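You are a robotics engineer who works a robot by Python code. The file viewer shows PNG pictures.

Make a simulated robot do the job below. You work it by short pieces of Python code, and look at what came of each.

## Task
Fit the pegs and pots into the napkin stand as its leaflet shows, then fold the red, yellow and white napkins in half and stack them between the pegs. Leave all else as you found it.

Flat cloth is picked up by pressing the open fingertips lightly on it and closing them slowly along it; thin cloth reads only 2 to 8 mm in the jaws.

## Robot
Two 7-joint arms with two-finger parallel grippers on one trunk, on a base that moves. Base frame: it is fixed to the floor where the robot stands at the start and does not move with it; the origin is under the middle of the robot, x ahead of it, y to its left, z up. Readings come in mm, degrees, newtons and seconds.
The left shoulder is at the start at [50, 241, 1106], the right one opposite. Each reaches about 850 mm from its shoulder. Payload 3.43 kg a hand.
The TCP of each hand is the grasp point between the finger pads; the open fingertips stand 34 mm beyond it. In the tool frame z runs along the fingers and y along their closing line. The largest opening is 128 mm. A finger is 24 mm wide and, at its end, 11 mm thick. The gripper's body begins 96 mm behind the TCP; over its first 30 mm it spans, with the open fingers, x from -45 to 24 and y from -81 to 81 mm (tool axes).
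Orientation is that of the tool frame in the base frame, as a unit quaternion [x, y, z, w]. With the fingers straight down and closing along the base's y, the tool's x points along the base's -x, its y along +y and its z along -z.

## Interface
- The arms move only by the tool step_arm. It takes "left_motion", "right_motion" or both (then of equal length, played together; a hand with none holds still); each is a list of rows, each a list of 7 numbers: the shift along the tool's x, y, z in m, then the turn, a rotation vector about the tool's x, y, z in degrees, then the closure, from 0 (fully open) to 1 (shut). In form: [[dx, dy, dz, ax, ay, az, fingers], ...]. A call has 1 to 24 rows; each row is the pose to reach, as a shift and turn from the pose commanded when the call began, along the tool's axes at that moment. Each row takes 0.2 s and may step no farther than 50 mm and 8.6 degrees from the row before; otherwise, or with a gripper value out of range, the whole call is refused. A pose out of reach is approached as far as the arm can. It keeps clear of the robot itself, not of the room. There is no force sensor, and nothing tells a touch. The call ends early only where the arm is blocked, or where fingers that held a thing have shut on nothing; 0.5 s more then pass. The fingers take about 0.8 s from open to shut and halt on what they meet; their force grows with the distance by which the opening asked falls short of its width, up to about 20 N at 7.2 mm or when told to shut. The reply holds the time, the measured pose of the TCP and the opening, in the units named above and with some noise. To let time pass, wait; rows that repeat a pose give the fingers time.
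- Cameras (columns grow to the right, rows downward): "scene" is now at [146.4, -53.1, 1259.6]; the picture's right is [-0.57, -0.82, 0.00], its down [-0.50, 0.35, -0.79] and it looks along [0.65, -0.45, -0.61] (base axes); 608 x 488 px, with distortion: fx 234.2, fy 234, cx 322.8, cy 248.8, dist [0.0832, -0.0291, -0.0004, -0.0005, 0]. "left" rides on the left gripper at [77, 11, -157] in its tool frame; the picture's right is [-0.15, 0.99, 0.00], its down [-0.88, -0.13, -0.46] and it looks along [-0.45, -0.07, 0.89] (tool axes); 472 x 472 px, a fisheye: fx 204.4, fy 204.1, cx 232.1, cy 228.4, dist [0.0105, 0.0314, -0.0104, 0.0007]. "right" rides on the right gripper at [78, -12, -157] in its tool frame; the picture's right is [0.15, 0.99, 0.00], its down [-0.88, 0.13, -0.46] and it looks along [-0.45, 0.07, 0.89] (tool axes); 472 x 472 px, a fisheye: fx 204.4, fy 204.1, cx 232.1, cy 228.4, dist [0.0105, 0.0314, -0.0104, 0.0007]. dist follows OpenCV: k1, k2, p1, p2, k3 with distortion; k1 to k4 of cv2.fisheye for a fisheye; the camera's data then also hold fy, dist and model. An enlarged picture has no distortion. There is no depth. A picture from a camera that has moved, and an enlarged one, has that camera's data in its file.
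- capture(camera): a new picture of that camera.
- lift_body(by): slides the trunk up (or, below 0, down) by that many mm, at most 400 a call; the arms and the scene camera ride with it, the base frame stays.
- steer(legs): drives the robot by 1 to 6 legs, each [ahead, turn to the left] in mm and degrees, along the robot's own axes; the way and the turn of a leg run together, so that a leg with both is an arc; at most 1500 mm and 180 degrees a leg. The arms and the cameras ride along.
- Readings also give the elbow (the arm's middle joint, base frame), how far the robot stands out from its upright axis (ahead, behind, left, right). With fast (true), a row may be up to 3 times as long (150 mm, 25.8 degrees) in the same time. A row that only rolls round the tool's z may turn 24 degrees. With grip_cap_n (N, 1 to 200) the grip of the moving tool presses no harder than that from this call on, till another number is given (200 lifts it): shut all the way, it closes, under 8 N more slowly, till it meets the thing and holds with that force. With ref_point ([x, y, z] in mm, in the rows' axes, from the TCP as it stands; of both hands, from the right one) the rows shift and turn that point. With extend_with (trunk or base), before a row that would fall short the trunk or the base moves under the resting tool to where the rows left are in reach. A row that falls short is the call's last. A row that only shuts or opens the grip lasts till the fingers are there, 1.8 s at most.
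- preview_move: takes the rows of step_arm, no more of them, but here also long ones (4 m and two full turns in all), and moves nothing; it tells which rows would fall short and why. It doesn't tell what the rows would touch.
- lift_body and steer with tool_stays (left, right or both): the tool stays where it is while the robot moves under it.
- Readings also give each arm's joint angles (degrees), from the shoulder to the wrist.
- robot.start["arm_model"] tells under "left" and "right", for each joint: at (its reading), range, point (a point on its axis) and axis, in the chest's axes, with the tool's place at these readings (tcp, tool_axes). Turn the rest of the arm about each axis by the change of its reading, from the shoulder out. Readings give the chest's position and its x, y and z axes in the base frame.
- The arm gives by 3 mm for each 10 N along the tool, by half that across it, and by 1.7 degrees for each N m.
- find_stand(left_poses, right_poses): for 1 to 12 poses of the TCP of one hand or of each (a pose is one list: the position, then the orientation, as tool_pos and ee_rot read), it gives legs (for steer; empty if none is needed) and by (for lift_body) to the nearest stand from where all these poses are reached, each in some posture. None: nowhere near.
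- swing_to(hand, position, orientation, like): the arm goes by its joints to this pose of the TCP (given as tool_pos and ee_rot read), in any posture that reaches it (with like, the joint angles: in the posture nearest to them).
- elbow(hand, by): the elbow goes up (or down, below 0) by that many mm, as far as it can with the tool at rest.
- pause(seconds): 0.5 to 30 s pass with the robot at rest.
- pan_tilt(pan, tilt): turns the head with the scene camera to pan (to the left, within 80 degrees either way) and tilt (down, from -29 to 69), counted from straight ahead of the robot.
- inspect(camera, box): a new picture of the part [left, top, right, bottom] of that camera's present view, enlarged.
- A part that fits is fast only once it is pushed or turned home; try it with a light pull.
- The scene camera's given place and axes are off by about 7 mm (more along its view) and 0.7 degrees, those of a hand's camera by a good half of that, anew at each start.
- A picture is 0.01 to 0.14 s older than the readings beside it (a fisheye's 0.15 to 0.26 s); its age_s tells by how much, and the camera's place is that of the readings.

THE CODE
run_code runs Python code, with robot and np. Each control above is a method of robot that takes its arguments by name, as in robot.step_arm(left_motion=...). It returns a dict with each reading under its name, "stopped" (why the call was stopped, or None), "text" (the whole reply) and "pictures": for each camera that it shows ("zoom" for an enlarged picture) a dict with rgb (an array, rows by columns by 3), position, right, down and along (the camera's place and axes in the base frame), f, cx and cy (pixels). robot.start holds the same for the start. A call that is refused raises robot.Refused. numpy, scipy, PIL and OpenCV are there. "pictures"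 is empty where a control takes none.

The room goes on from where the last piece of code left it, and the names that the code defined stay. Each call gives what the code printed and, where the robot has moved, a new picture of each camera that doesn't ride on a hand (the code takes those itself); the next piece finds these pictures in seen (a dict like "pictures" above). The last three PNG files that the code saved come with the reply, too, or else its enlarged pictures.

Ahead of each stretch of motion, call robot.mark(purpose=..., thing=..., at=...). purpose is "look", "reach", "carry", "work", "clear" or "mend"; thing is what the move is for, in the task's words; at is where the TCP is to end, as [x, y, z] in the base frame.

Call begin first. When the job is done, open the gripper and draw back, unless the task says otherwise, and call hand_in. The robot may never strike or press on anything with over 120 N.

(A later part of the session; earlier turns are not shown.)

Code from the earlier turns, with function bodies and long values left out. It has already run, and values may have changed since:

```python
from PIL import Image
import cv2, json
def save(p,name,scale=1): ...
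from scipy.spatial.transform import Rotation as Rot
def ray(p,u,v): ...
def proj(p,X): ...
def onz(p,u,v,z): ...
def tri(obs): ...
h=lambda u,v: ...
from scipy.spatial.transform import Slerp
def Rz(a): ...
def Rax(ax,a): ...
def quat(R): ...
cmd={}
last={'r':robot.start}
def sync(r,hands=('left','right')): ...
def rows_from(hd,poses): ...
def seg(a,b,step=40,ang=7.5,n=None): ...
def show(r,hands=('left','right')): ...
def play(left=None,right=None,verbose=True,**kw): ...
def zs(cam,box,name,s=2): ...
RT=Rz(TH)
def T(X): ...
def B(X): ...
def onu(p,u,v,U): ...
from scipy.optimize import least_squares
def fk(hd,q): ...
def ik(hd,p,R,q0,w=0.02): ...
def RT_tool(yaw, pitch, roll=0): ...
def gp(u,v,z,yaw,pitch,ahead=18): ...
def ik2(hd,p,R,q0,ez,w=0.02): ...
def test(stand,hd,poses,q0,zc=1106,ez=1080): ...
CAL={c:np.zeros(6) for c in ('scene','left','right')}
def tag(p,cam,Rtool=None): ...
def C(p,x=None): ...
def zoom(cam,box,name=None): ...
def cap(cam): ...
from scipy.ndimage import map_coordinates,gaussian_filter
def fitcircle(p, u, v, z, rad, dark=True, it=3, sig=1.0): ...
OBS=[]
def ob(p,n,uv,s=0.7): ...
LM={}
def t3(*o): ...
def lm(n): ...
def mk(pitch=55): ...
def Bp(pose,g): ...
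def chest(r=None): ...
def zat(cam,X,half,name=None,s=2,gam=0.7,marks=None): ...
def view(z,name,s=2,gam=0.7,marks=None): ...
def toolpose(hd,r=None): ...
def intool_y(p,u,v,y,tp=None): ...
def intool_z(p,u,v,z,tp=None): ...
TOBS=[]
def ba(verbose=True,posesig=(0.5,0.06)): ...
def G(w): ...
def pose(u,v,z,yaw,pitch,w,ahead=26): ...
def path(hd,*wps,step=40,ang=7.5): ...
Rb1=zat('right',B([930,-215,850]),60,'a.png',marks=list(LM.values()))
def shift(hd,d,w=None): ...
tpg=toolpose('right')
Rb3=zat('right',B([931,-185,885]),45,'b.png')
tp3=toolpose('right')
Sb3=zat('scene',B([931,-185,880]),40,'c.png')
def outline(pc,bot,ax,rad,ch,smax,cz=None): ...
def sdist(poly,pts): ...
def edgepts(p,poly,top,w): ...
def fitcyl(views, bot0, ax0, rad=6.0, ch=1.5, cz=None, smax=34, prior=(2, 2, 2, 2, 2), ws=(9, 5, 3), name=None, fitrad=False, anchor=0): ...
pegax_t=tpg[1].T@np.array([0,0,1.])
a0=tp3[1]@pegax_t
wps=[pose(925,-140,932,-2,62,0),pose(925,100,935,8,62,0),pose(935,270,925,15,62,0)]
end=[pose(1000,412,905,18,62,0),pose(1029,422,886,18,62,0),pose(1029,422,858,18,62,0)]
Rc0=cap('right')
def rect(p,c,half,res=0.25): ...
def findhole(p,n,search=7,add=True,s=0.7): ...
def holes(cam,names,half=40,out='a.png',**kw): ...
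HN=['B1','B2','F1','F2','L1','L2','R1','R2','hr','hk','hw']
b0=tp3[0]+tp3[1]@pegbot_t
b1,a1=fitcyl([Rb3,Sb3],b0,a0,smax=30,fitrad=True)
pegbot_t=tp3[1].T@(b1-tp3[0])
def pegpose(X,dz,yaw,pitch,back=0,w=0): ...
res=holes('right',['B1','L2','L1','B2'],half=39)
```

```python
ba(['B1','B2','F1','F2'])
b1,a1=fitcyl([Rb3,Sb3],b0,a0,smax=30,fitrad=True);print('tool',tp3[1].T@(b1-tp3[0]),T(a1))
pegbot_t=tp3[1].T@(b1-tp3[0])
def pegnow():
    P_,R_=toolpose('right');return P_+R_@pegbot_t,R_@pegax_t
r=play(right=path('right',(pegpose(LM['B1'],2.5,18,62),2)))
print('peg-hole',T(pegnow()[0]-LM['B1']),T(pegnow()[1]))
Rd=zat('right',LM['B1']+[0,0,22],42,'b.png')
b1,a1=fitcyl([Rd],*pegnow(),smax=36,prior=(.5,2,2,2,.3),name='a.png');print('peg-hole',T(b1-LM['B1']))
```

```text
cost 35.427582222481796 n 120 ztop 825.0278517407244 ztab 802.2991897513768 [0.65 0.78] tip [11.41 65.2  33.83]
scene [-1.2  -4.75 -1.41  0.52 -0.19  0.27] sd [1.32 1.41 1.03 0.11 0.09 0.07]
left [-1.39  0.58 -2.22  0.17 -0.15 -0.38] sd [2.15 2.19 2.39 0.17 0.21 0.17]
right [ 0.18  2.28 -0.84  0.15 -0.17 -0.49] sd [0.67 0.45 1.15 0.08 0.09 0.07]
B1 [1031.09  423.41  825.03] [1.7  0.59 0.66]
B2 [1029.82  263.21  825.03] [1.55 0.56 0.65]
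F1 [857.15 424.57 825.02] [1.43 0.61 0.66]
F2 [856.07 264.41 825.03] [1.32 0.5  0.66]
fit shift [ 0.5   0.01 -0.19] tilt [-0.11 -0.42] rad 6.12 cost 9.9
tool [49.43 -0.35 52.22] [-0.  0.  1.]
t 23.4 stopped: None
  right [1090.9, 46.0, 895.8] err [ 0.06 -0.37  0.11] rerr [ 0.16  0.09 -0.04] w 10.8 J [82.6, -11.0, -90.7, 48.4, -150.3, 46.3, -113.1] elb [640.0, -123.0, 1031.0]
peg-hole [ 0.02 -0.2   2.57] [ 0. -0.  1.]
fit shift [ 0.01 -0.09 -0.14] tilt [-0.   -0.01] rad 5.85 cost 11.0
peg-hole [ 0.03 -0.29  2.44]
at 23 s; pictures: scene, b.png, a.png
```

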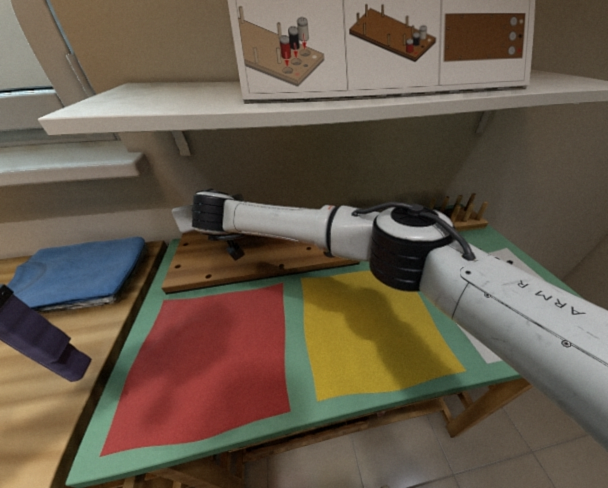

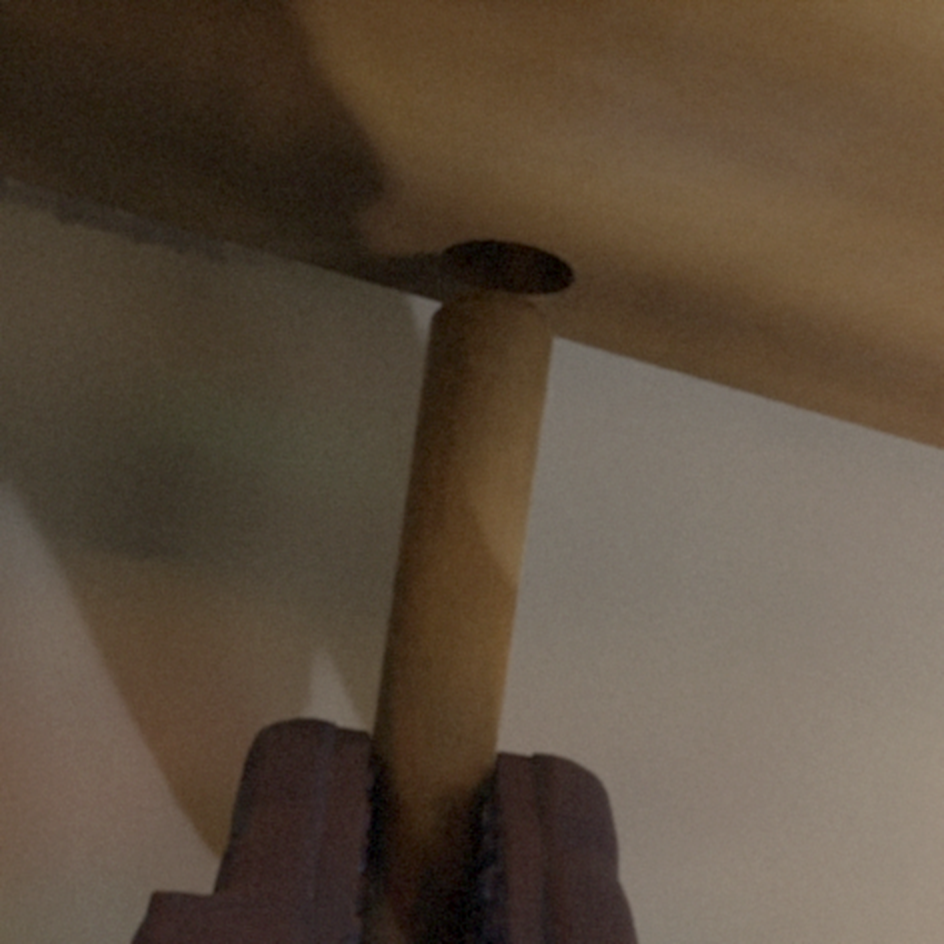

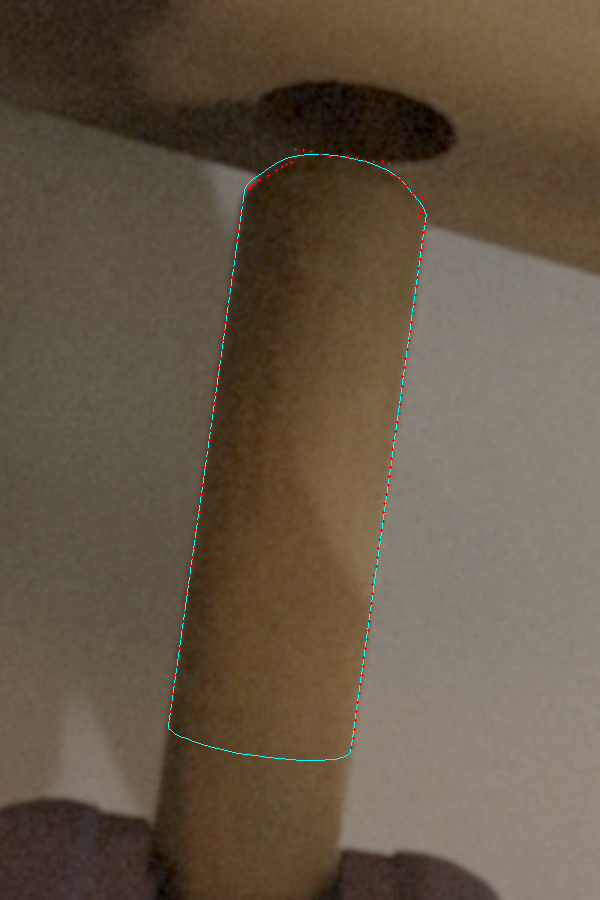

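```python
X,im=findhole(Rd,'B1',add=False);Image.fromarray(im).resize((720,720)).save('a.png')
print((proj(C(Rd),LM['B1'])+.5)*2,(proj(C(Rd),b1)+.5)*2,T(Rd['position']),T(res['B1'][1]['position']))
res2=holes('right',['L2','L1','B2'],half=39,out='b.png',add=False)
print(last['r']['text'])
```

```text
B1 off [-3.57 -1.05] rad 6.29 e 0.06 sc 1.08
[[502.05 283.02]] [[495.7  307.39]] [846.84 351.54 901.3 ] [835.84 348.7  909.3 ]
L2 off [-2.9 -2. ] rad 6.19 e 0.10 sc 1.44
L1 off [-1.63 -1.98] rad 6.21 e 0.07 sc 1.52
B2 off [-3.24  1.46] rad 6.34 e 0.14 sc 0.80
time: 23.4
left_tool_pos: [776.8, 308.7, 969.8]
left_ee_rot: [0.174, 0.985, -0.001, 0.001]
left_width: 127.9
left_joint angles: [102.8, 69.6, -75.2, 125.6, -69.9, 108.6, -120.2]
left_elbow: [709.0, 583.0, 1103.0]
right_tool_pos: [1090.9, 46.0, 895.8]
right_ee_rot: [0.016, 0.857, -0.008, 0.514]
right_width: 10.8
right_joint angles: [82.6, -11.0, -90.7, 48.4, -150.3, 46.3, -113.1]
right_elbow: [640.0, -123.0, 1031.0]
right joints allow a turn about the tool's z of: [300.0, -80.0]
trunk travel left (down, up): [-241.0, 160.0]
robot x, y, heading: [369.6, 147.0, -19.8]
stands out: [750.0, 280.0, 590.0, 300.0]
chest position: [368.2, 148.2, 1070.1]
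chest axes: [[0.9403, -0.3403, 0.0], [0.3403, 0.9403, 0.0], [0.0, 0.0, 1.0]]
head pan, tilt: [-12.0, 42.0]
at 23 s; pictures: a.png, b.png
```

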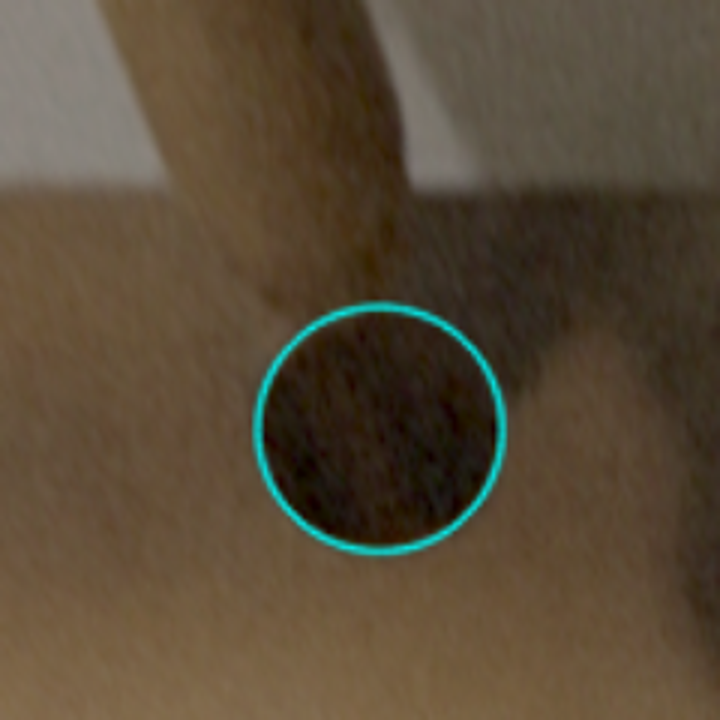

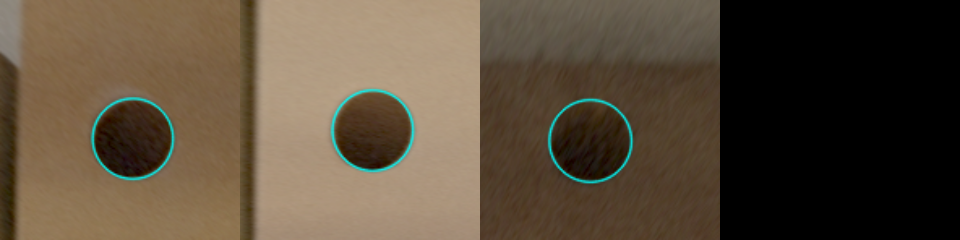

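```python
def settle():
    r=robot.pause(seconds=0.5);last['r']=r;return r
r=settle();show(r,('right',))
res2=holes('right',['B1','L2','L1','B2'],half=39,out='b.png',add=False)
Rd=zat('right',LM['B1']+[0,0,22],42,'a.png')
b1,a1=fitcyl([Rd],*pegnow(),smax=36,prior=(.5,2,2,2,.3));print('peg-hole',T(b1-LM['B1']))
```

```text
t 23.9 stopped: None
  right [1090.8, 46.0, 895.8] err [-0.04 -0.37  0.11] rerr [ 0.06  0.09 -0.1 ] w 10.8 J [82.6, -11.0, -90.7, 48.4, -150.3, 46.3, -113.1] elb [640.0, -123.0, 1031.0]
B1 off [-3.1  -1.31] rad 6.30 e 0.07 sc 1.09
L2 off [-2.59 -1.84] rad 6.24 e 0.12 sc 1.47
L1 off [-1.71 -1.7 ] rad 6.25 e 0.07 sc 1.54
B2 off [-3.21  0.45] rad 6.19 e 0.12 sc 0.80
fit shift [ 0.    0.05 -0.3 ] tilt [ 0.07 -0.  ] rad 5.85 cost 9.8
peg-hole [-0.02 -0.32  2.27]
at 24 s; pictures: scene, b.png, a.png
```

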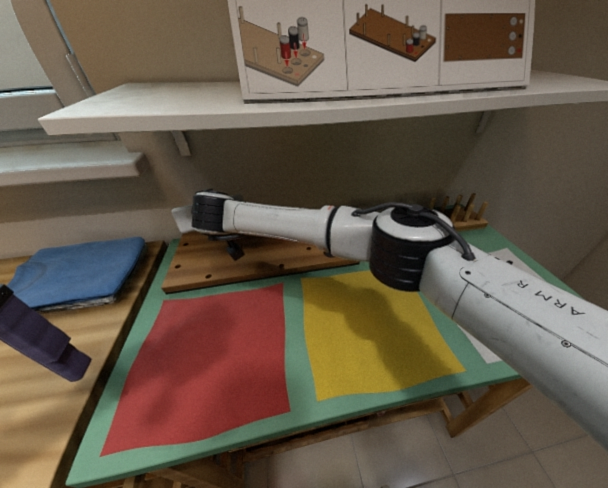

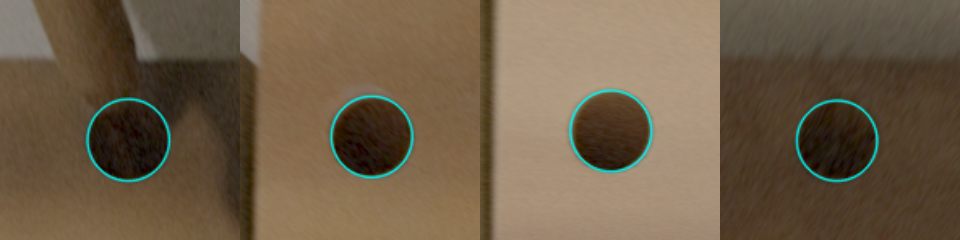

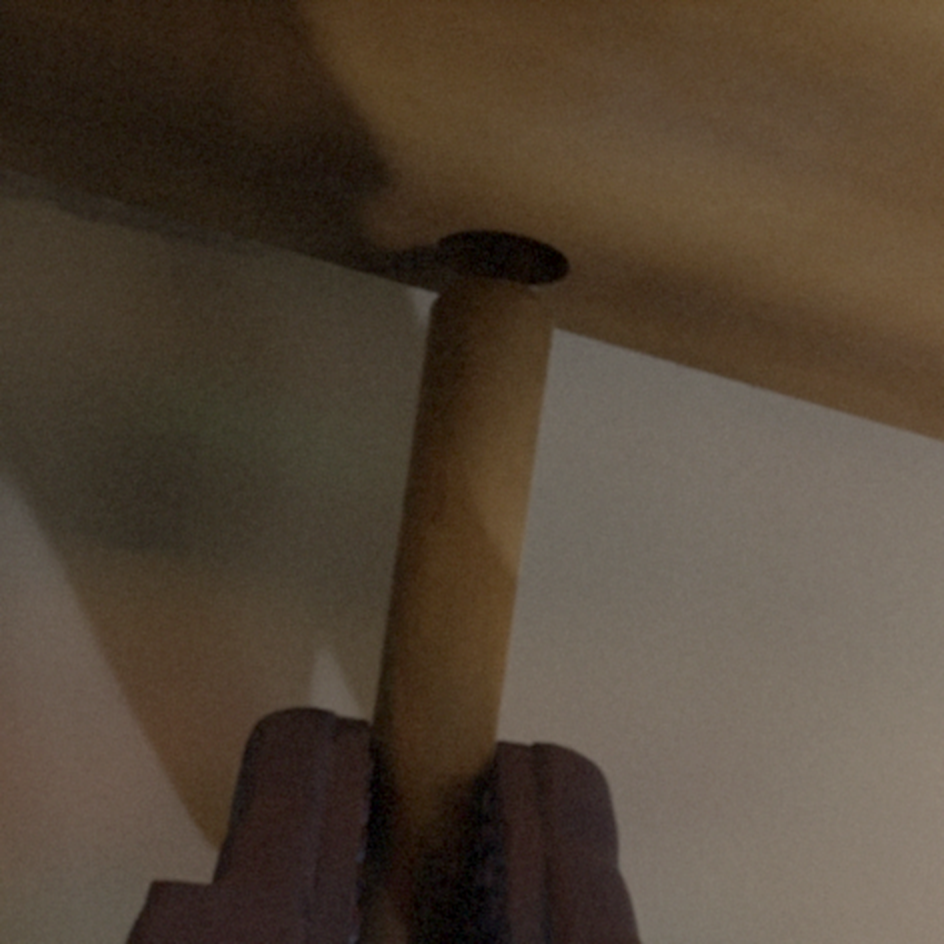

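```python
src=open(__file__).read() if False else None
def ba(verbose=True):
    names=sorted({o[1] for o in OBS});pics=[]
    for o in OBS:
        if not any(o[0] is q for q in pics):pics.append(o[0])
    keys=[];pk={};sig=[]
    for p in pics:
        k=None
        for i,(c,pos) in enumerate(keys):
            if c==p['cam'] and np.linalg.norm(pos-p['position'])<1.0:k=i
        if k is None: keys.append((p['cam'],p['position']));k=len(keys)-1;sig.append(p.get('sig',(0.4,0.05)))
        pk[id(p)]=k
    sig=np.array([[s[0]]*3+[s[1]]*3 for s in sig])
    for n in names:
        if n not in LM:
            oo=[(C(o[0]),*o[2]) for o in OBS if o[1]==n]
            LM[n]=tri(oo)[0] if len(oo)>1 else onz(*oo[0],823)
    cams=list(CAL);ni={n:i for i,n in enumerate(names)}
    x0=np.r_[np.concatenate([CAL[c] for c in cams]),823,800,11.3,64,34,np.concatenate([LM[n] for n in names]),np.zeros(6*len(keys))]
    o1=23;o2=o1+3*len(names)
    byp=[(p,[o for o in OBS if o[0] is p]) for p in pics]
    byp=[(p,np.array([ni[o[1]] for o in oo]),np.array([o[2] for o in oo]),np.array([o[3] for o in oo])) for p,oo in byp]
    top=[ni[n] for n in names if n[0] in 'FBLRhd' or n in('sFL','sFR','sBL','sBR')];tab=[ni[n] for n in names if n in('tFL','tFR','tkL')]
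    def f(x,split=False):
        X=x[o1:o2].reshape(-1,3);dp=x[o2:].reshape(-1,6);res=[]
        for p,idx,uv,s in byp:
            i=cams.index(p['cam'])
            res.append(((proj(C(p,x[6*i:6*i+6]+dp[pk[id(p)]]),X[idx])-uv)/s[:,None]).ravel())
        if split: return res
        for p,(P_,R_),sx,sy,uv in TOBS:
            i=cams.index(p['cam'])
            res.append((proj(C(p,x[6*i:6*i+6]),P_+R_@np.array([sx*x[20],sy*x[21],x[22]]))[0]-uv)/1.5)
        pri=np.r_[x[:6]/[4,4,7,.45,.45,.45],x[6:18]/([2.5]*3+[.25]*3+[2.5]*3+[.25]*3),(X[top,2]-x[18])/0.1,(X[tab,2]-x[19])/0.4,(x[20:23]-[11.5,64.6,34])/[1,.8,1],(dp/sig).ravel()]
        return np.r_[np.concatenate(res),pri]
    s=least_squares(f,x0,loss='soft_l1',f_scale=2,x_scale='jac');x=s.x
    for i,c in enumerate(cams):CAL[c]=x[6*i:6*i+6]
    for n in names:LM[n]=x[o1+3*ni[n]:o1+3*ni[n]+3]
    sd=np.sqrt(np.diag(np.linalg.pinv(s.jac.T@s.jac)))
    print('cost',s.cost,'n',len(OBS),'ztop',x[18],'ztab',x[19],sd[18:20],'tip',x[20:23])
    for i,c in enumerate(cams):print(c,CAL[c],'sd',sd[6*i:6*i+6])
    for (p,idx,uv,ss),rr in zip(byp,f(x,True)):
        for i,e in zip(idx,rr.reshape(-1,2)):
            if np.linalg.norm(e)>3: print('  outlier',p['cam'],names[i],e)
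    dp=x[o2:].reshape(-1,6)
    for k,(c,pos) in enumerate(keys):
        if c=='right':
            F=[p for p in pics if pk[id(p)]==k][0]['F'];print('  pose',T(pos).round(),T(F@dp[k,:3]),dp[k,3:])
    if verbose:
        for n in names:
            if verbose is True or n in verbose: print(n,T(LM[n]),sd[o1+3*ni[n]:o1+3*ni[n]+3])
for p,n,uv,s in OBS:
    if p['cam']=='right':
        t=T(p['position'])
        if t[1]>100: p['sig']=(3,0.2)
        elif p is Rb1: p['sig']=(0.8,0.08)
for n,(X,z) in res2.items(): findhole(z,n,s=0.7)
ba(HN+['p1','p2'])
b1,a1=fitcyl([Rb3,Sb3],b0,a0,smax=30,fitrad=True);print('tool',tp3[1].T@(b1-tp3[0]),T(a1))
print('from grasp',tpg[1].T@(LM['p1']-[0,0,71]-tpg[0]))
```

```text
B1 off [-3.1  -1.31] rad 6.30 e 0.07 sc 1.09
L2 off [-2.59 -1.84] rad 6.24 e 0.12 sc 1.47
L1 off [-1.71 -1.7 ] rad 6.25 e 0.07 sc 1.54
B2 off [-3.21  0.45] rad 6.19 e 0.12 sc 0.80
cost 32.10127138011665 n 124 ztop 825.0021936209549 ztab 802.4190273285014 [0.66 0.79] tip [11.44 65.46 33.92]
scene [-0.23 -4.22 -1.01  0.51 -0.21  0.19] sd [1.37 1.36 0.99 0.1  0.09 0.06]
left [-1.34  0.37 -2.27  0.19 -0.14 -0.38] sd [2.13 2.18 2.4  0.17 0.2  0.16]
right [ 0.39  1.77 -1.37  0.07 -0.15 -0.6 ] sd [0.67 0.48 1.13 0.1  0.11 0.07]
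  pose [ 315. -253. 1129.] [ 0.06 -0.01  0.05] [ 0.   -0.01 -0.  ]
  pose [ 684. -175.  896.] [-0.38  0.15 -0.76] [-0.    0.02 -0.04]
  pose [ 734. -179.  879.] [ 0.61 -0.47 -0.14] [0.01 0.01 0.02]
  pose [747. 208. 943.] [-0.01 -0.39  0.43] [0.02 0.03 0.2 ]
  pose [836. 349. 909.] [-1.42 -0.79  0.05] [-0.03  0.04 -0.06]
  pose [847. 352. 901.] [ 0.1  -0.03  0.43] [ 0.   -0.02  0.01]
B1 [1028.94  422.24  825.  ] [1.55 0.56 0.67]
B2 [1028.15  262.47  825.01] [1.41 0.57 0.66]
F1 [855.55 423.25 825.  ] [1.33 0.6  0.67]
F2 [854.81 263.48 825.  ] [1.25 0.55 0.67]
L1 [902.82 494.84 824.99] [1.38 0.66 0.67]
L2 [982.5  494.28 825.  ] [1.52 0.65 0.67]
R1 [901.38 191.23 825.01] [1.27 0.56 0.67]
R2 [981.16 190.82 825.  ] [1.36 0.58 0.67]
hk [941.1  138.06 825.02] [1.3  0.59 0.67]
hr [876.07 138.44 825.01] [1.23 0.59 0.67]
hw [1005.96  137.81  825.  ] [1.38 0.62 0.67]
p1 [ 930.58 -184.53  876.37] [1.28 0.8  0.7 ]
p2 [ 929.7  -225.04  876.06] [1.28 0.88 0.71]
fit shift [ 0.   -0.11 -0.22] tilt [-0.19 -0.48] rad 6.12 cost 9.4
tool [49.68 -0.51 51.81] [-0.01  0.    1.  ]
from grasp [50.07  0.37 51.51]
at 24 s; pictures: none, as the robot has not moved
```

```python
pegbot_t=np.array([49.7,-0.4,51.8])
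robot.mark(purpose='work',thing='peg',at=pegpose(LM['B1'],-17,18,62)[0].round().tolist())
r=play(right=path('right',(pegpose(LM['B1'],1.2,18,62),1),(pegpose(LM['B1'],-6,18,62),3)))
print('peg-hole',T(pegnow()[0]-LM['B1']),T(pegnow()[1]))
Rd=zat('right',LM['B1']+[0,0,20],42,'a.png')
```

```text
t 25.0 stopped: None
  right [1089.2, 45.8, 887.4] err [ 0.28 -0.23  0.2 ] rerr [ 0.16 -0.01 -0.04] w 10.8 J [81.8, -10.8, -91.2, 48.8, -151.5, 46.0, -111.9] elb [640.0, -124.0, 1027.0]
peg-hole [ 0.29  0.04 -5.8 ] [-0. -0.  1.]
at 25 s; pictures: scene, a.png
```

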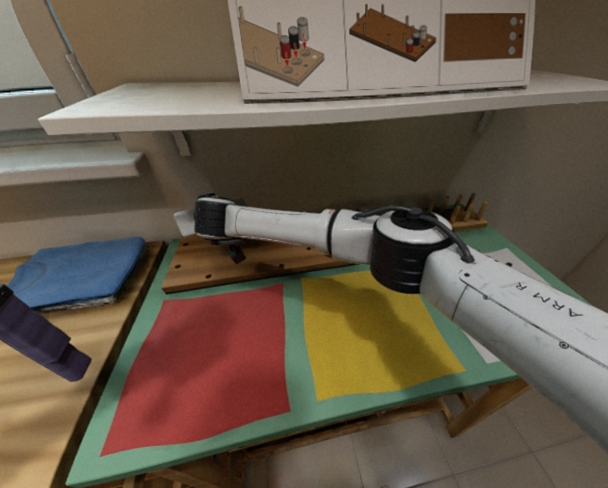

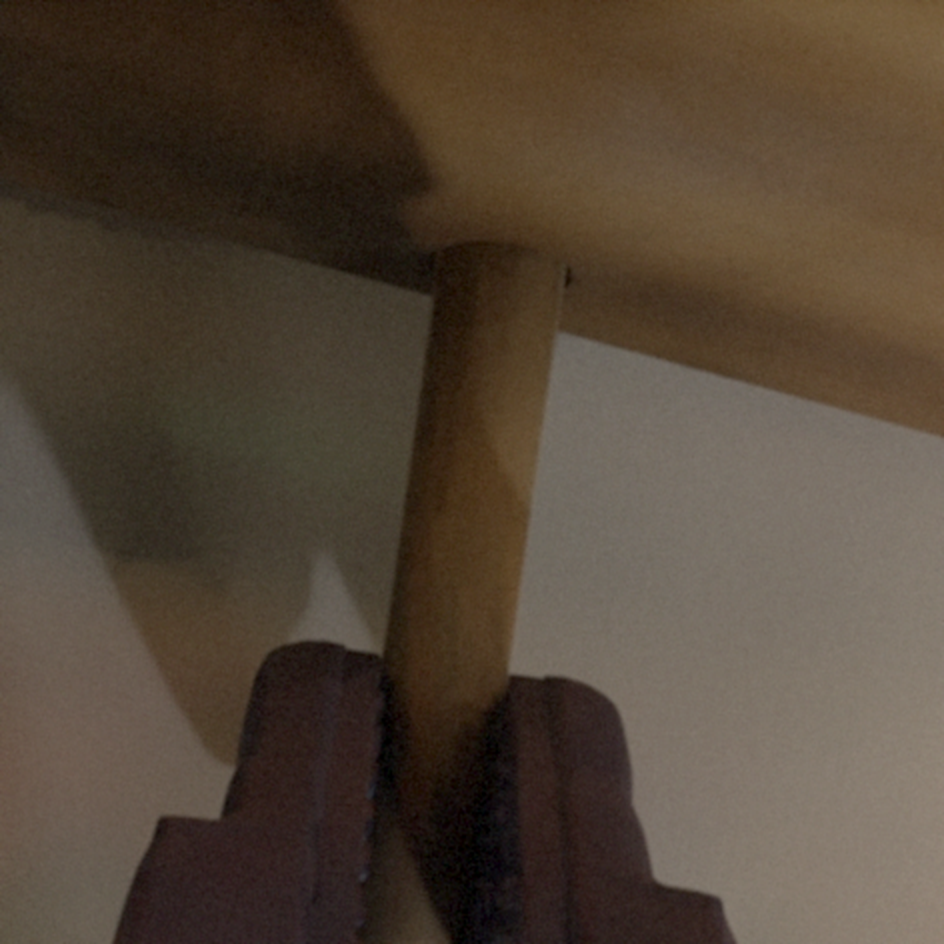

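```python
r=play(right=path('right',(pegpose(LM['B1'],-18,18,62),3)))
print('peg-hole',T(pegnow()[0]-LM['B1']),T(pegnow()[1]))
Rd=zat('right',LM['B1']+[0,0,28],45,'a.png',marks=[pegnow()[0]+71*pegnow()[1]])
```

```text
t 25.9 stopped: None
  right [1089.1, 46.0, 876.6] err [ 0.18 -0.03  1.4 ] rerr [ 0.06 -0.11 -0.1 ] w 10.8 J [82.8, -11.2, -95.8, 48.0, -150.0, 44.3, -108.6] elb [640.0, -122.0, 1029.0]
peg-hole [  0.28   0.1  -16.56] [-0. -0.  1.]
at 26 s; pictures: scene, a.png
```

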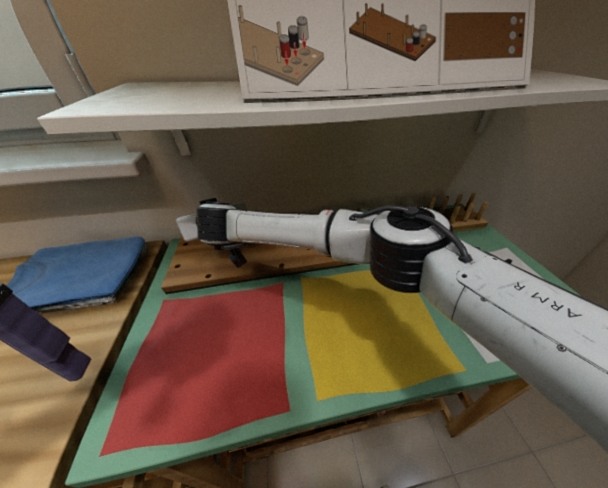

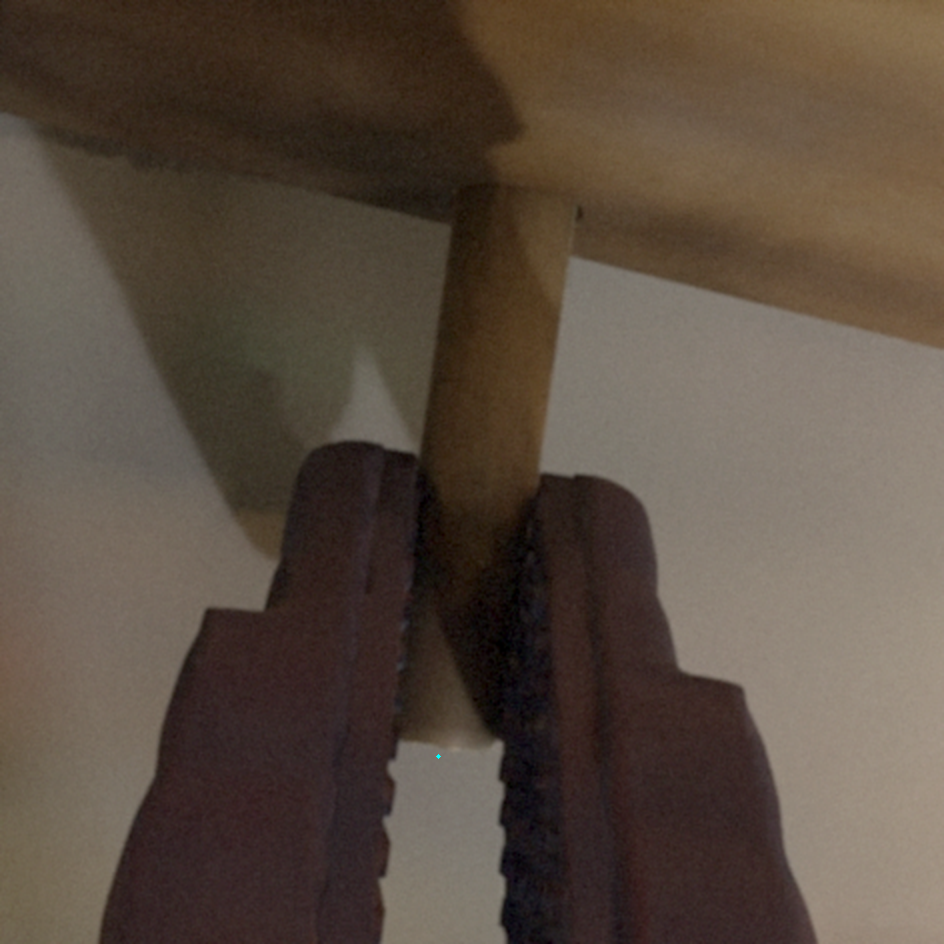

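```python
def topmeas(z,X):
    # height of the peg's top edge, read along its axis in picture z; X = a point on the axis
    s=np.arange(40,75,.1);pc=C(z);g=gaussian_filter(np.log(z['rgb'].astype(float)+6),(1,1,0))
    side=np.cross([0,0,1],X-pc['position']);side/=np.linalg.norm(side);prof=0
    for o in(-1.5,-.75,0,.75,1.5):
        uv=proj(pc,X+side*o+np.outer(s,[0,0,1]))
        prof=prof+np.stack([map_coordinates(g[:,:,c],[uv[:,1],uv[:,0]],order=1,mode='nearest') for c in range(3)],1)
    d=np.linalg.norm(np.gradient(gaussian_filter(prof,(2,0)),axis=0),axis=1);return round(s[d.argmax()],1)
print('top above stand',topmeas(Rd,LM['B1']))
r=play(right=path('right',(pegpose(LM['B1'],-23,18,62),2)))
print('peg-hole',T(pegnow()[0]-LM['B1']),T(pegnow()[1]))
Rd=zat('right',LM['B1']+[0,0,28],45,'a.png',marks=[pegnow()[0]+71*pegnow()[1]]);print('top above stand',topmeas(Rd,LM['B1']))
```

```text
top above stand 53.3
t 26.5 stopped: None
  right [1088.9, 46.1, 876.5] err [-0.02  0.07  6.3 ] rerr [ 0.05 -0.42 -0.1 ] w 10.8 J [82.7, -11.3, -95.9, 47.9, -150.6, 44.1, -108.2] elb [640.0, -121.0, 1028.0]
peg-hole [  0.42   0.24 -16.53] [-0.01 -0.    1.  ]
top above stand 53.2
at 27 s; pictures: scene, a.png
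```

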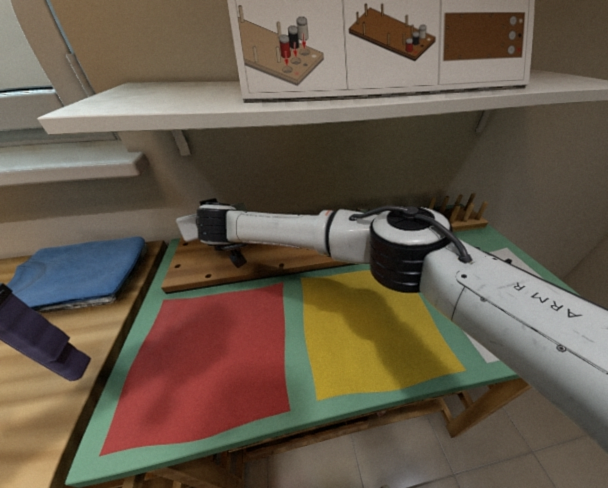

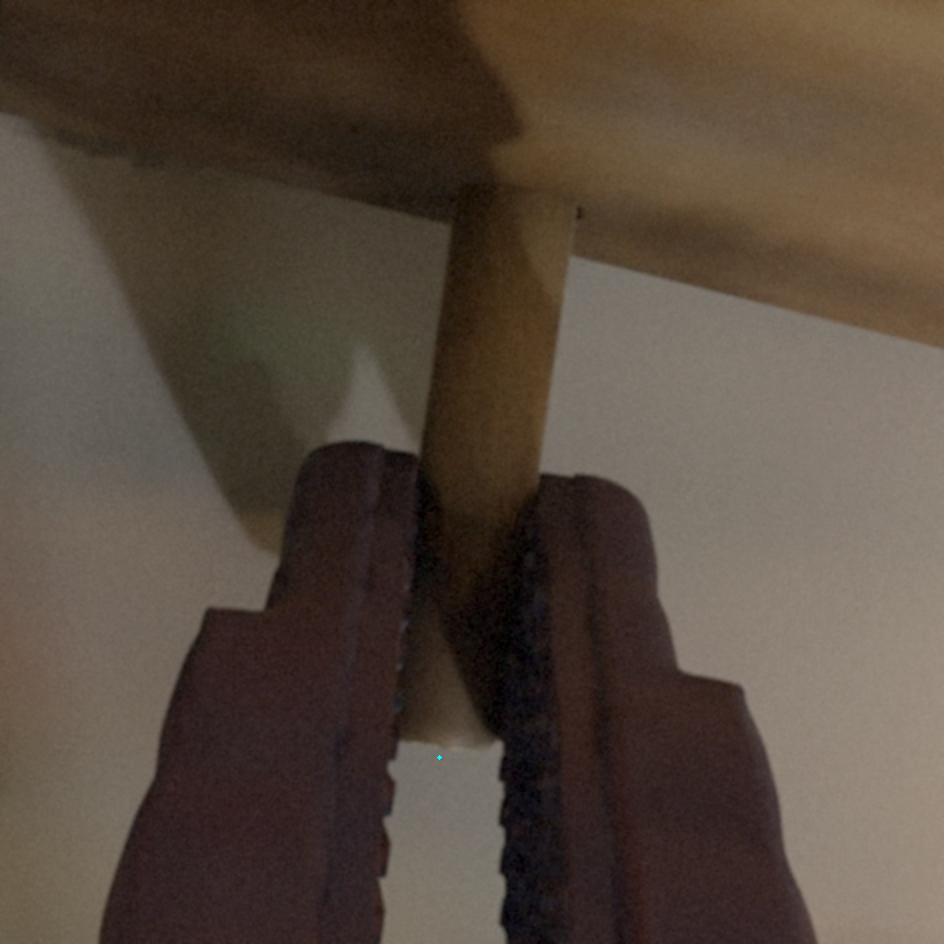

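```python
r=play(right=path('right',(pegpose(LM['B1'],-14.3,18,62),2)))
r=settle();show(r,('right',))
print('peg-hole',T(pegnow()[0]-LM['B1']),T(pegnow()[1]))
Rd=zat('right',LM['B1']+[0,0,28],45,'a.png',marks=[pegnow()[0]+71*pegnow()[1]]);print('top above stand',topmeas(Rd,LM['B1']))
res3=holes('right',['L2','L1','B2'],half=39,out='b.png',add=False)
```

```text
t 27.3 stopped: None
  right [1089.2, 46.0, 878.4] err [ 0.28 -0.03 -0.5 ] rerr [ 0.06  0.09 -0.1 ] w 10.8 J [83.1, -11.2, -95.7, 48.2, -149.5, 44.5, -108.9] elb [640.0, -122.0, 1030.9]
t 27.8 stopped: None
  right [1089.2, 46.0, 878.6] err [ 0.28 -0.03 -0.3 ] rerr [ 0.16  0.09 -0.04] w 10.8 J [83.1, -11.2, -95.7, 48.2, -149.5, 44.5, -108.9] elb [640.0, -122.0, 1030.9]
peg-hole [  0.11   0.19 -14.64] [ 0. -0.  1.]
top above stand 55.1
L2 off [-1.68 -1.45] rad 6.19 e 0.13 sc 1.39
L1 off [-0.74 -1.1 ] rad 6.20 e 0.13 sc 1.46
B2 off [-1.46  0.76] rad 6.36 e 0.23 sc 0.74
at 28 s; pictures: scene, a.png, b.png
```

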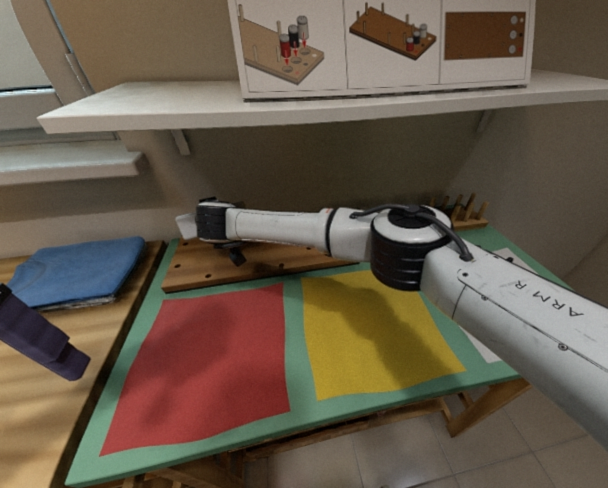

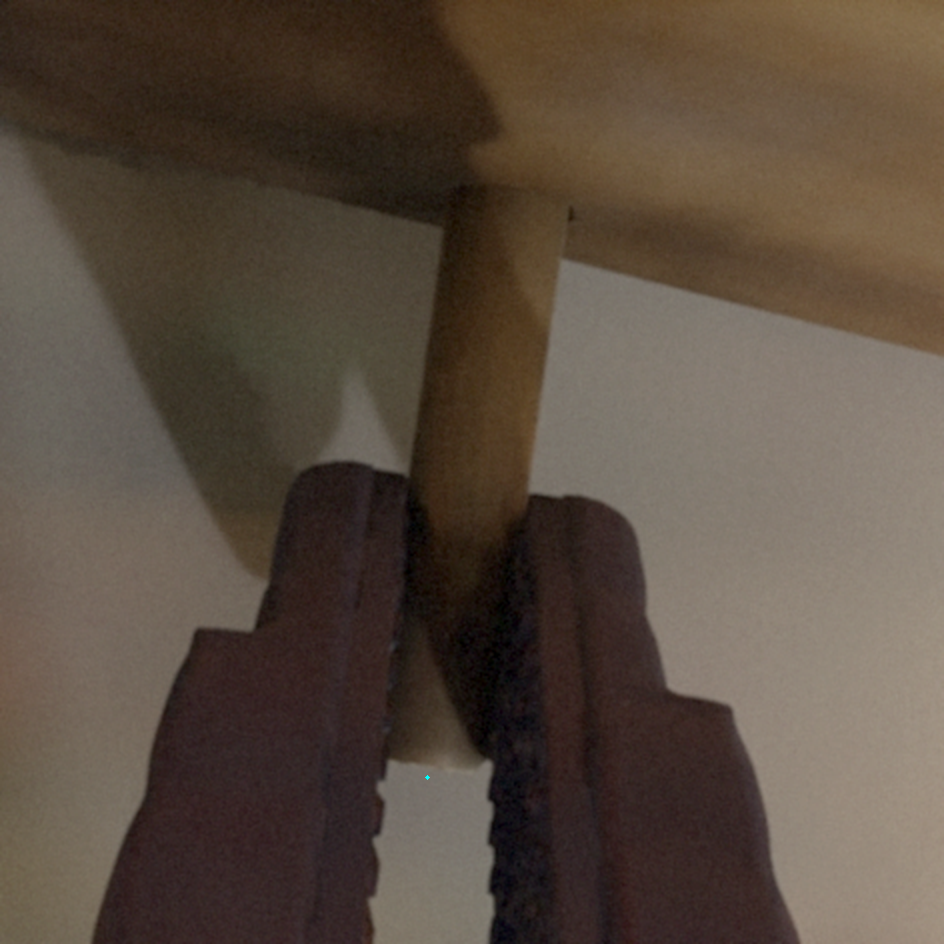

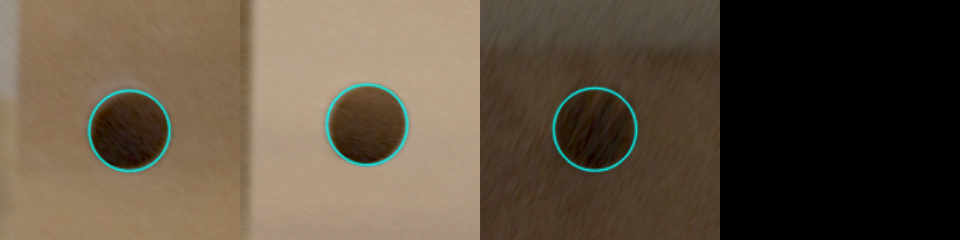

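```python
robot.mark(purpose='work',thing='peg',at=pegpose(LM['B1'],-17,18,62)[0].round().tolist())
r=play(right=path('right',(pegpose(LM['B1'],1.5,18,62),2),(pegpose(LM['B1'],-18,18,62),4),(pegpose(LM['B1'],-30,18,62),3)))
print('peg-hole',T(pegnow()[0]-LM['B1']),T(pegnow()[1]))
Rd=zat('right',LM['B1']+[0,0,28],45,'a.png',marks=[pegnow()[0]+71*pegnow()[1]]);print('top above stand',topmeas(Rd,LM['B1']))
```

```text
t 29.9 stopped: None
  right [1089.5, 46.1, 874.1] err [ 0.58  0.07 10.9 ] rerr [-0.12 -1.34 -0.06] w 11.3 J [82.3, -11.3, -96.6, 47.8, -152.3, 43.5, -106.5] elb [640.0, -121.0, 1026.0]
peg-hole [  2.07   0.64 -18.55] [-0.02 -0.01  1.  ]
top above stand 52.1
at 30 s; pictures: scene, a.png
```

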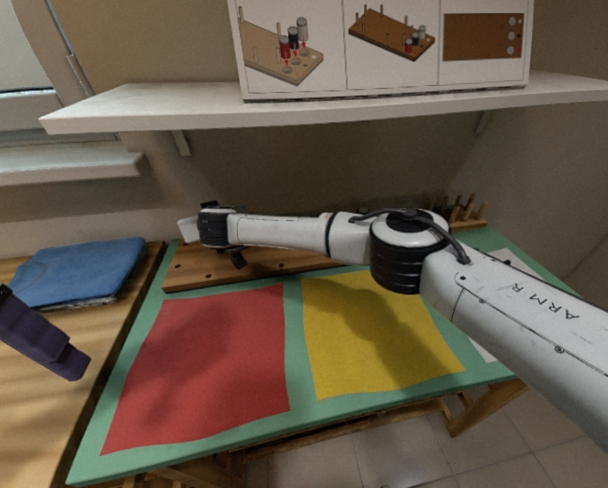

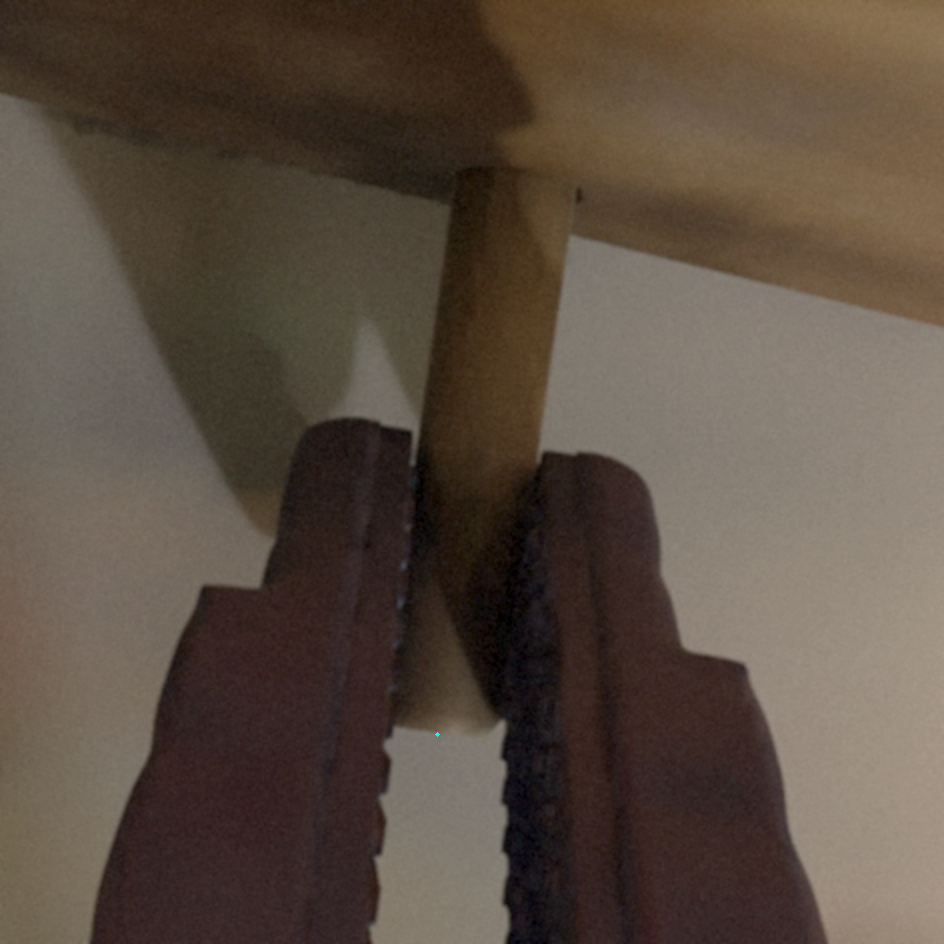

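```python
r=play(right=path('right',(pegpose(LM['B1'],-15,18,62),3)))
r=settle();show(r,('right',))
print('peg-hole',T(pegnow()[0]-LM['B1']),T(pegnow()[1]))
Rd=zat('right',LM['B1']+[0,0,28],45,'a.png',marks=[pegnow()[0]+71*pegnow()[1]]);print('top above stand',topmeas(Rd,LM['B1']))
res3=holes('right',['L2','L1','B2'],half=39,out='b.png',add=False)
```

```text
t 30.9 stopped: None
  right [1089.2, 46.0, 877.4] err [ 0.28 -0.03 -0.8 ] rerr [ 0.06 -0.01 -0.1 ] w 10.8 J [83.2, -11.2, -96.1, 48.1, -149.5, 44.3, -108.5] elb [640.0, -122.0, 1031.0]
t 31.4 stopped: None
  right [1089.3, 46.1, 878.6] err [0.38 0.07 0.4 ] rerr [ 0.16  0.09 -0.04] w 10.8 J [83.3, -11.2, -96.1, 48.1, -149.2, 44.4, -108.7] elb [640.0, -122.0, 1032.0]
peg-hole [  0.17   0.32 -14.64] [ 0. -0.  1.]
top above stand 57.3
L2 off [-0.94 -0.78] rad 6.23 e 0.12 sc 1.43
L1 off [-0.38 -0.37] rad 6.24 e 0.13 sc 1.48
B2 off [-0.59  0.26] rad 6.54 e 0.16 sc 0.75
at 31 s; pictures: scene, a.png, b.png
```

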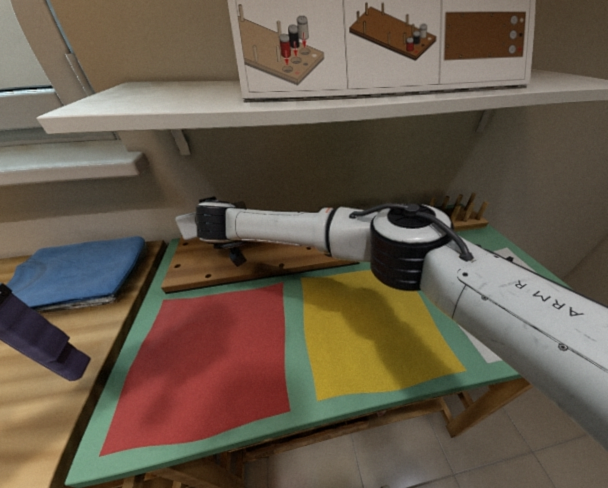

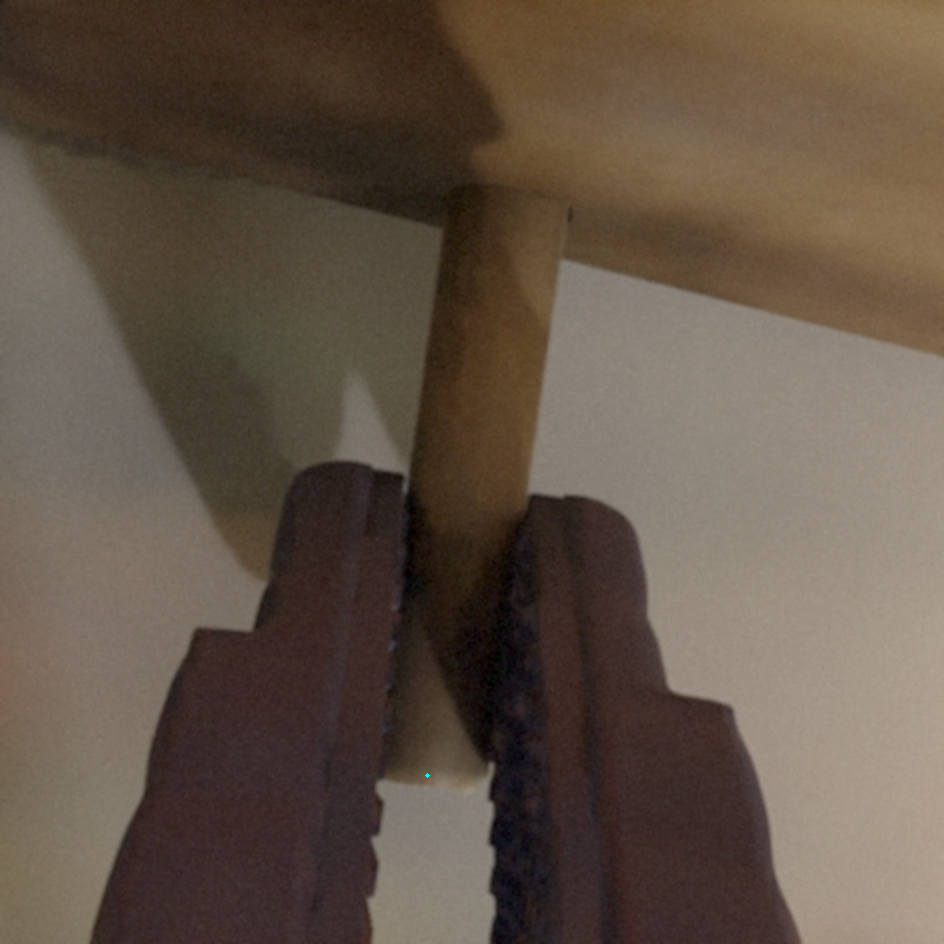

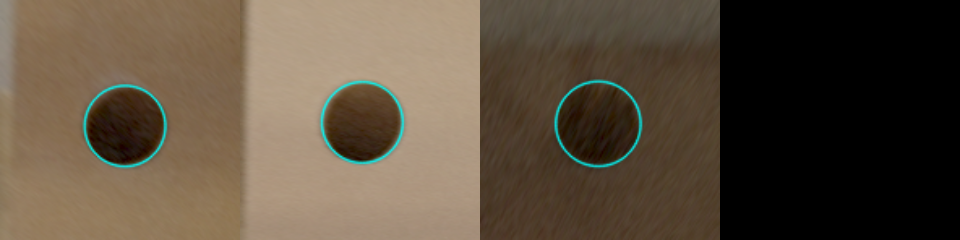

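```python
from scipy.interpolate import PchipInterpolator
from scipy.spatial.transform import RotationSpline
def flow(hd,wps,vmax=44,v0=14,v1=10,acc=14,start=None,amax=7.5,n=None):
    W=[tuple(start or cmd[hd])]+list(wps)
    P=np.array([w[0] for w in W]);Rs=Rot.from_matrix(np.array([w[1] for w in W]));g=np.array([w[2] for w in W])
    da=np.degrees((Rs[:-1].inv()*Rs[1:]).magnitude())
    ds=np.maximum(np.maximum(np.linalg.norm(np.diff(P,axis=0),axis=1),da*vmax/amax),0.5);s=np.r_[0,np.cumsum(ds)]
    fp=PchipInterpolator(s,P@RT);sl=Slerp(s,Rs)
    ss=np.linspace(0,s[-1],600);Pp=fp(ss);L=np.r_[0,np.cumsum(np.maximum(np.linalg.norm(np.diff(Pp,axis=0),axis=1),np.diff(ss)*0.999))]
    v=np.minimum(vmax,np.minimum(np.sqrt(v0**2+2*acc*L),np.sqrt(v1**2+2*acc*(L[-1]-L))))
    t=np.r_[0,np.cumsum(np.diff(L)/(.5*(v[1:]+v[:-1])))]
    n=n or max(1,int(np.ceil(t[-1])));si=np.interp(np.arange(1,n+1)/n*t[-1],t,ss);si[-1]=s[-1]
    return [(RT@fp(x),sl(min(x,s[-1])).as_matrix(),float(np.interp(x,s,g))) for x in si]
def fwd(yaw): return np.array([np.cos(np.radians(yaw)),np.sin(np.radians(yaw)),0])
def grasp_rows(n,yaw,pitch,via):
    u,v,z=lm(n);f=fwd(yaw)
    return flow('right',via+[pose(u-30*f[0],v-30*f[1],863,yaw,pitch,24),pose(u,v,860.7,yaw,pitch,24)],v1=8)
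robot.mark(purpose='work',thing='peg',at=pegpose(LM['B1'],-19,18,62)[0].round().tolist())
r=play(right=path('right',(pegpose(LM['B1'],-19.5,18,62),1)))
robot.mark(purpose='clear',thing='peg',at=shift('right',-30*fwd(18)+[0,0,12])[0].round().tolist())
r=play(right=[shift('right',[0,0,0.5],19),shift('right',[0,0,1],19),shift('right',-10*fwd(18)+[0,0,4],19),shift('right',-32*fwd(18)+[0,0,16],22)])
Rd=zat('right',LM['B1']+[0,0,28],45,'a.png');print('top above stand',topmeas(Rd,LM['B1']))
```

```text
t 31.8 stopped: None
  right [1089.3, 46.1, 874.6] err [0.38 0.07 0.9 ] rerr [ 0.16  0.09 -0.04] w 10.8 J [82.9, -11.4, -96.3, 47.8, -149.7, 44.0, -108.3] elb [640.0, -121.0, 1029.0]
t 33.7 stopped: None
  right [1056.9, 46.4, 889.5] err [-0.04 -0.75 -0.2 ] rerr [ 0.16 -0.01 -0.04] w 21.8 J [85.0, -5.0, -96.2, 63.0, -151.9, 51.9, -103.3] elb [637.0, -156.0, 1040.0]
top above stand 52.4
at 34 s; pictures: scene, a.png
```

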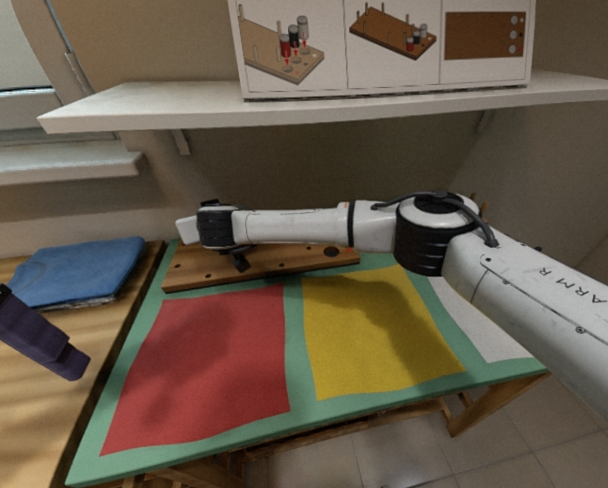

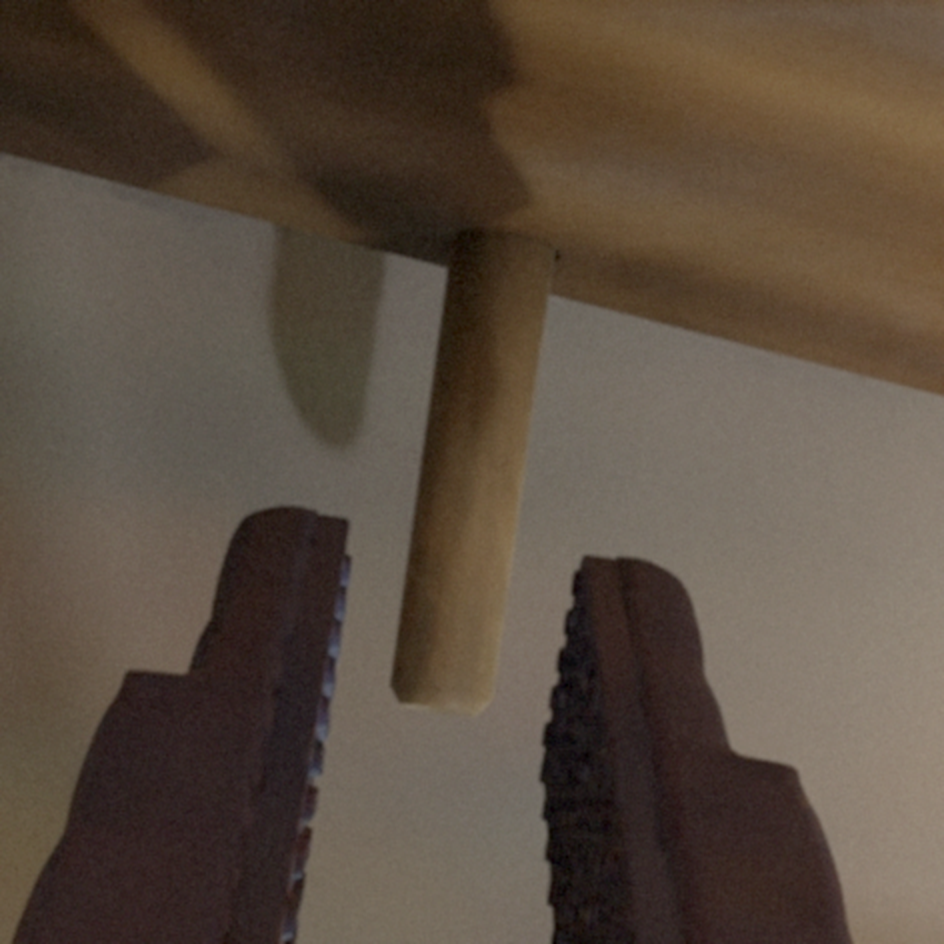

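```python
via=[pose(950,300,912,13,62,24),pose(930,100,915,6,62,24),pose(915,-100,905,-2,62,24),pose(900,-200,875,-6,62,24)]
rows=grasp_rows('p2',-7,62,via);print(len(rows))
chk=via+[rows[-1],pose(928,-200,925,-4,62,0),pose(925,100,935,8,62,0),pose(1028,262,858,8,62,0),pose(1028,422,858,18,62,0)]
pv=robot.preview_move(right_motion=rows_from('right',chk))['text'];print(pv)
if 'every row' in pv:
    robot.mark(purpose='reach',thing='peg',at=rows[-1][0].round().tolist())
    r=play(right=rows)
    Rd=zat('right',LM['p2']-[0,0,25],50,'a.png',marks=[LM['p%d'%i] for i in range(2,9)])
```

```text
18
every row is in reach
t 37.8 stopped: None
  right [775.5, -519.1, 872.5] err [-0.71 -0.07 -0.41] rerr [ 0.19  0.07 -0.01] w 25.0 J [83.4, 79.8, -98.1, 99.1, -150.2, 28.6, -113.3] elb [300.0, -404.0, 1058.0]
at 38 s; pictures: scene, a.png
```

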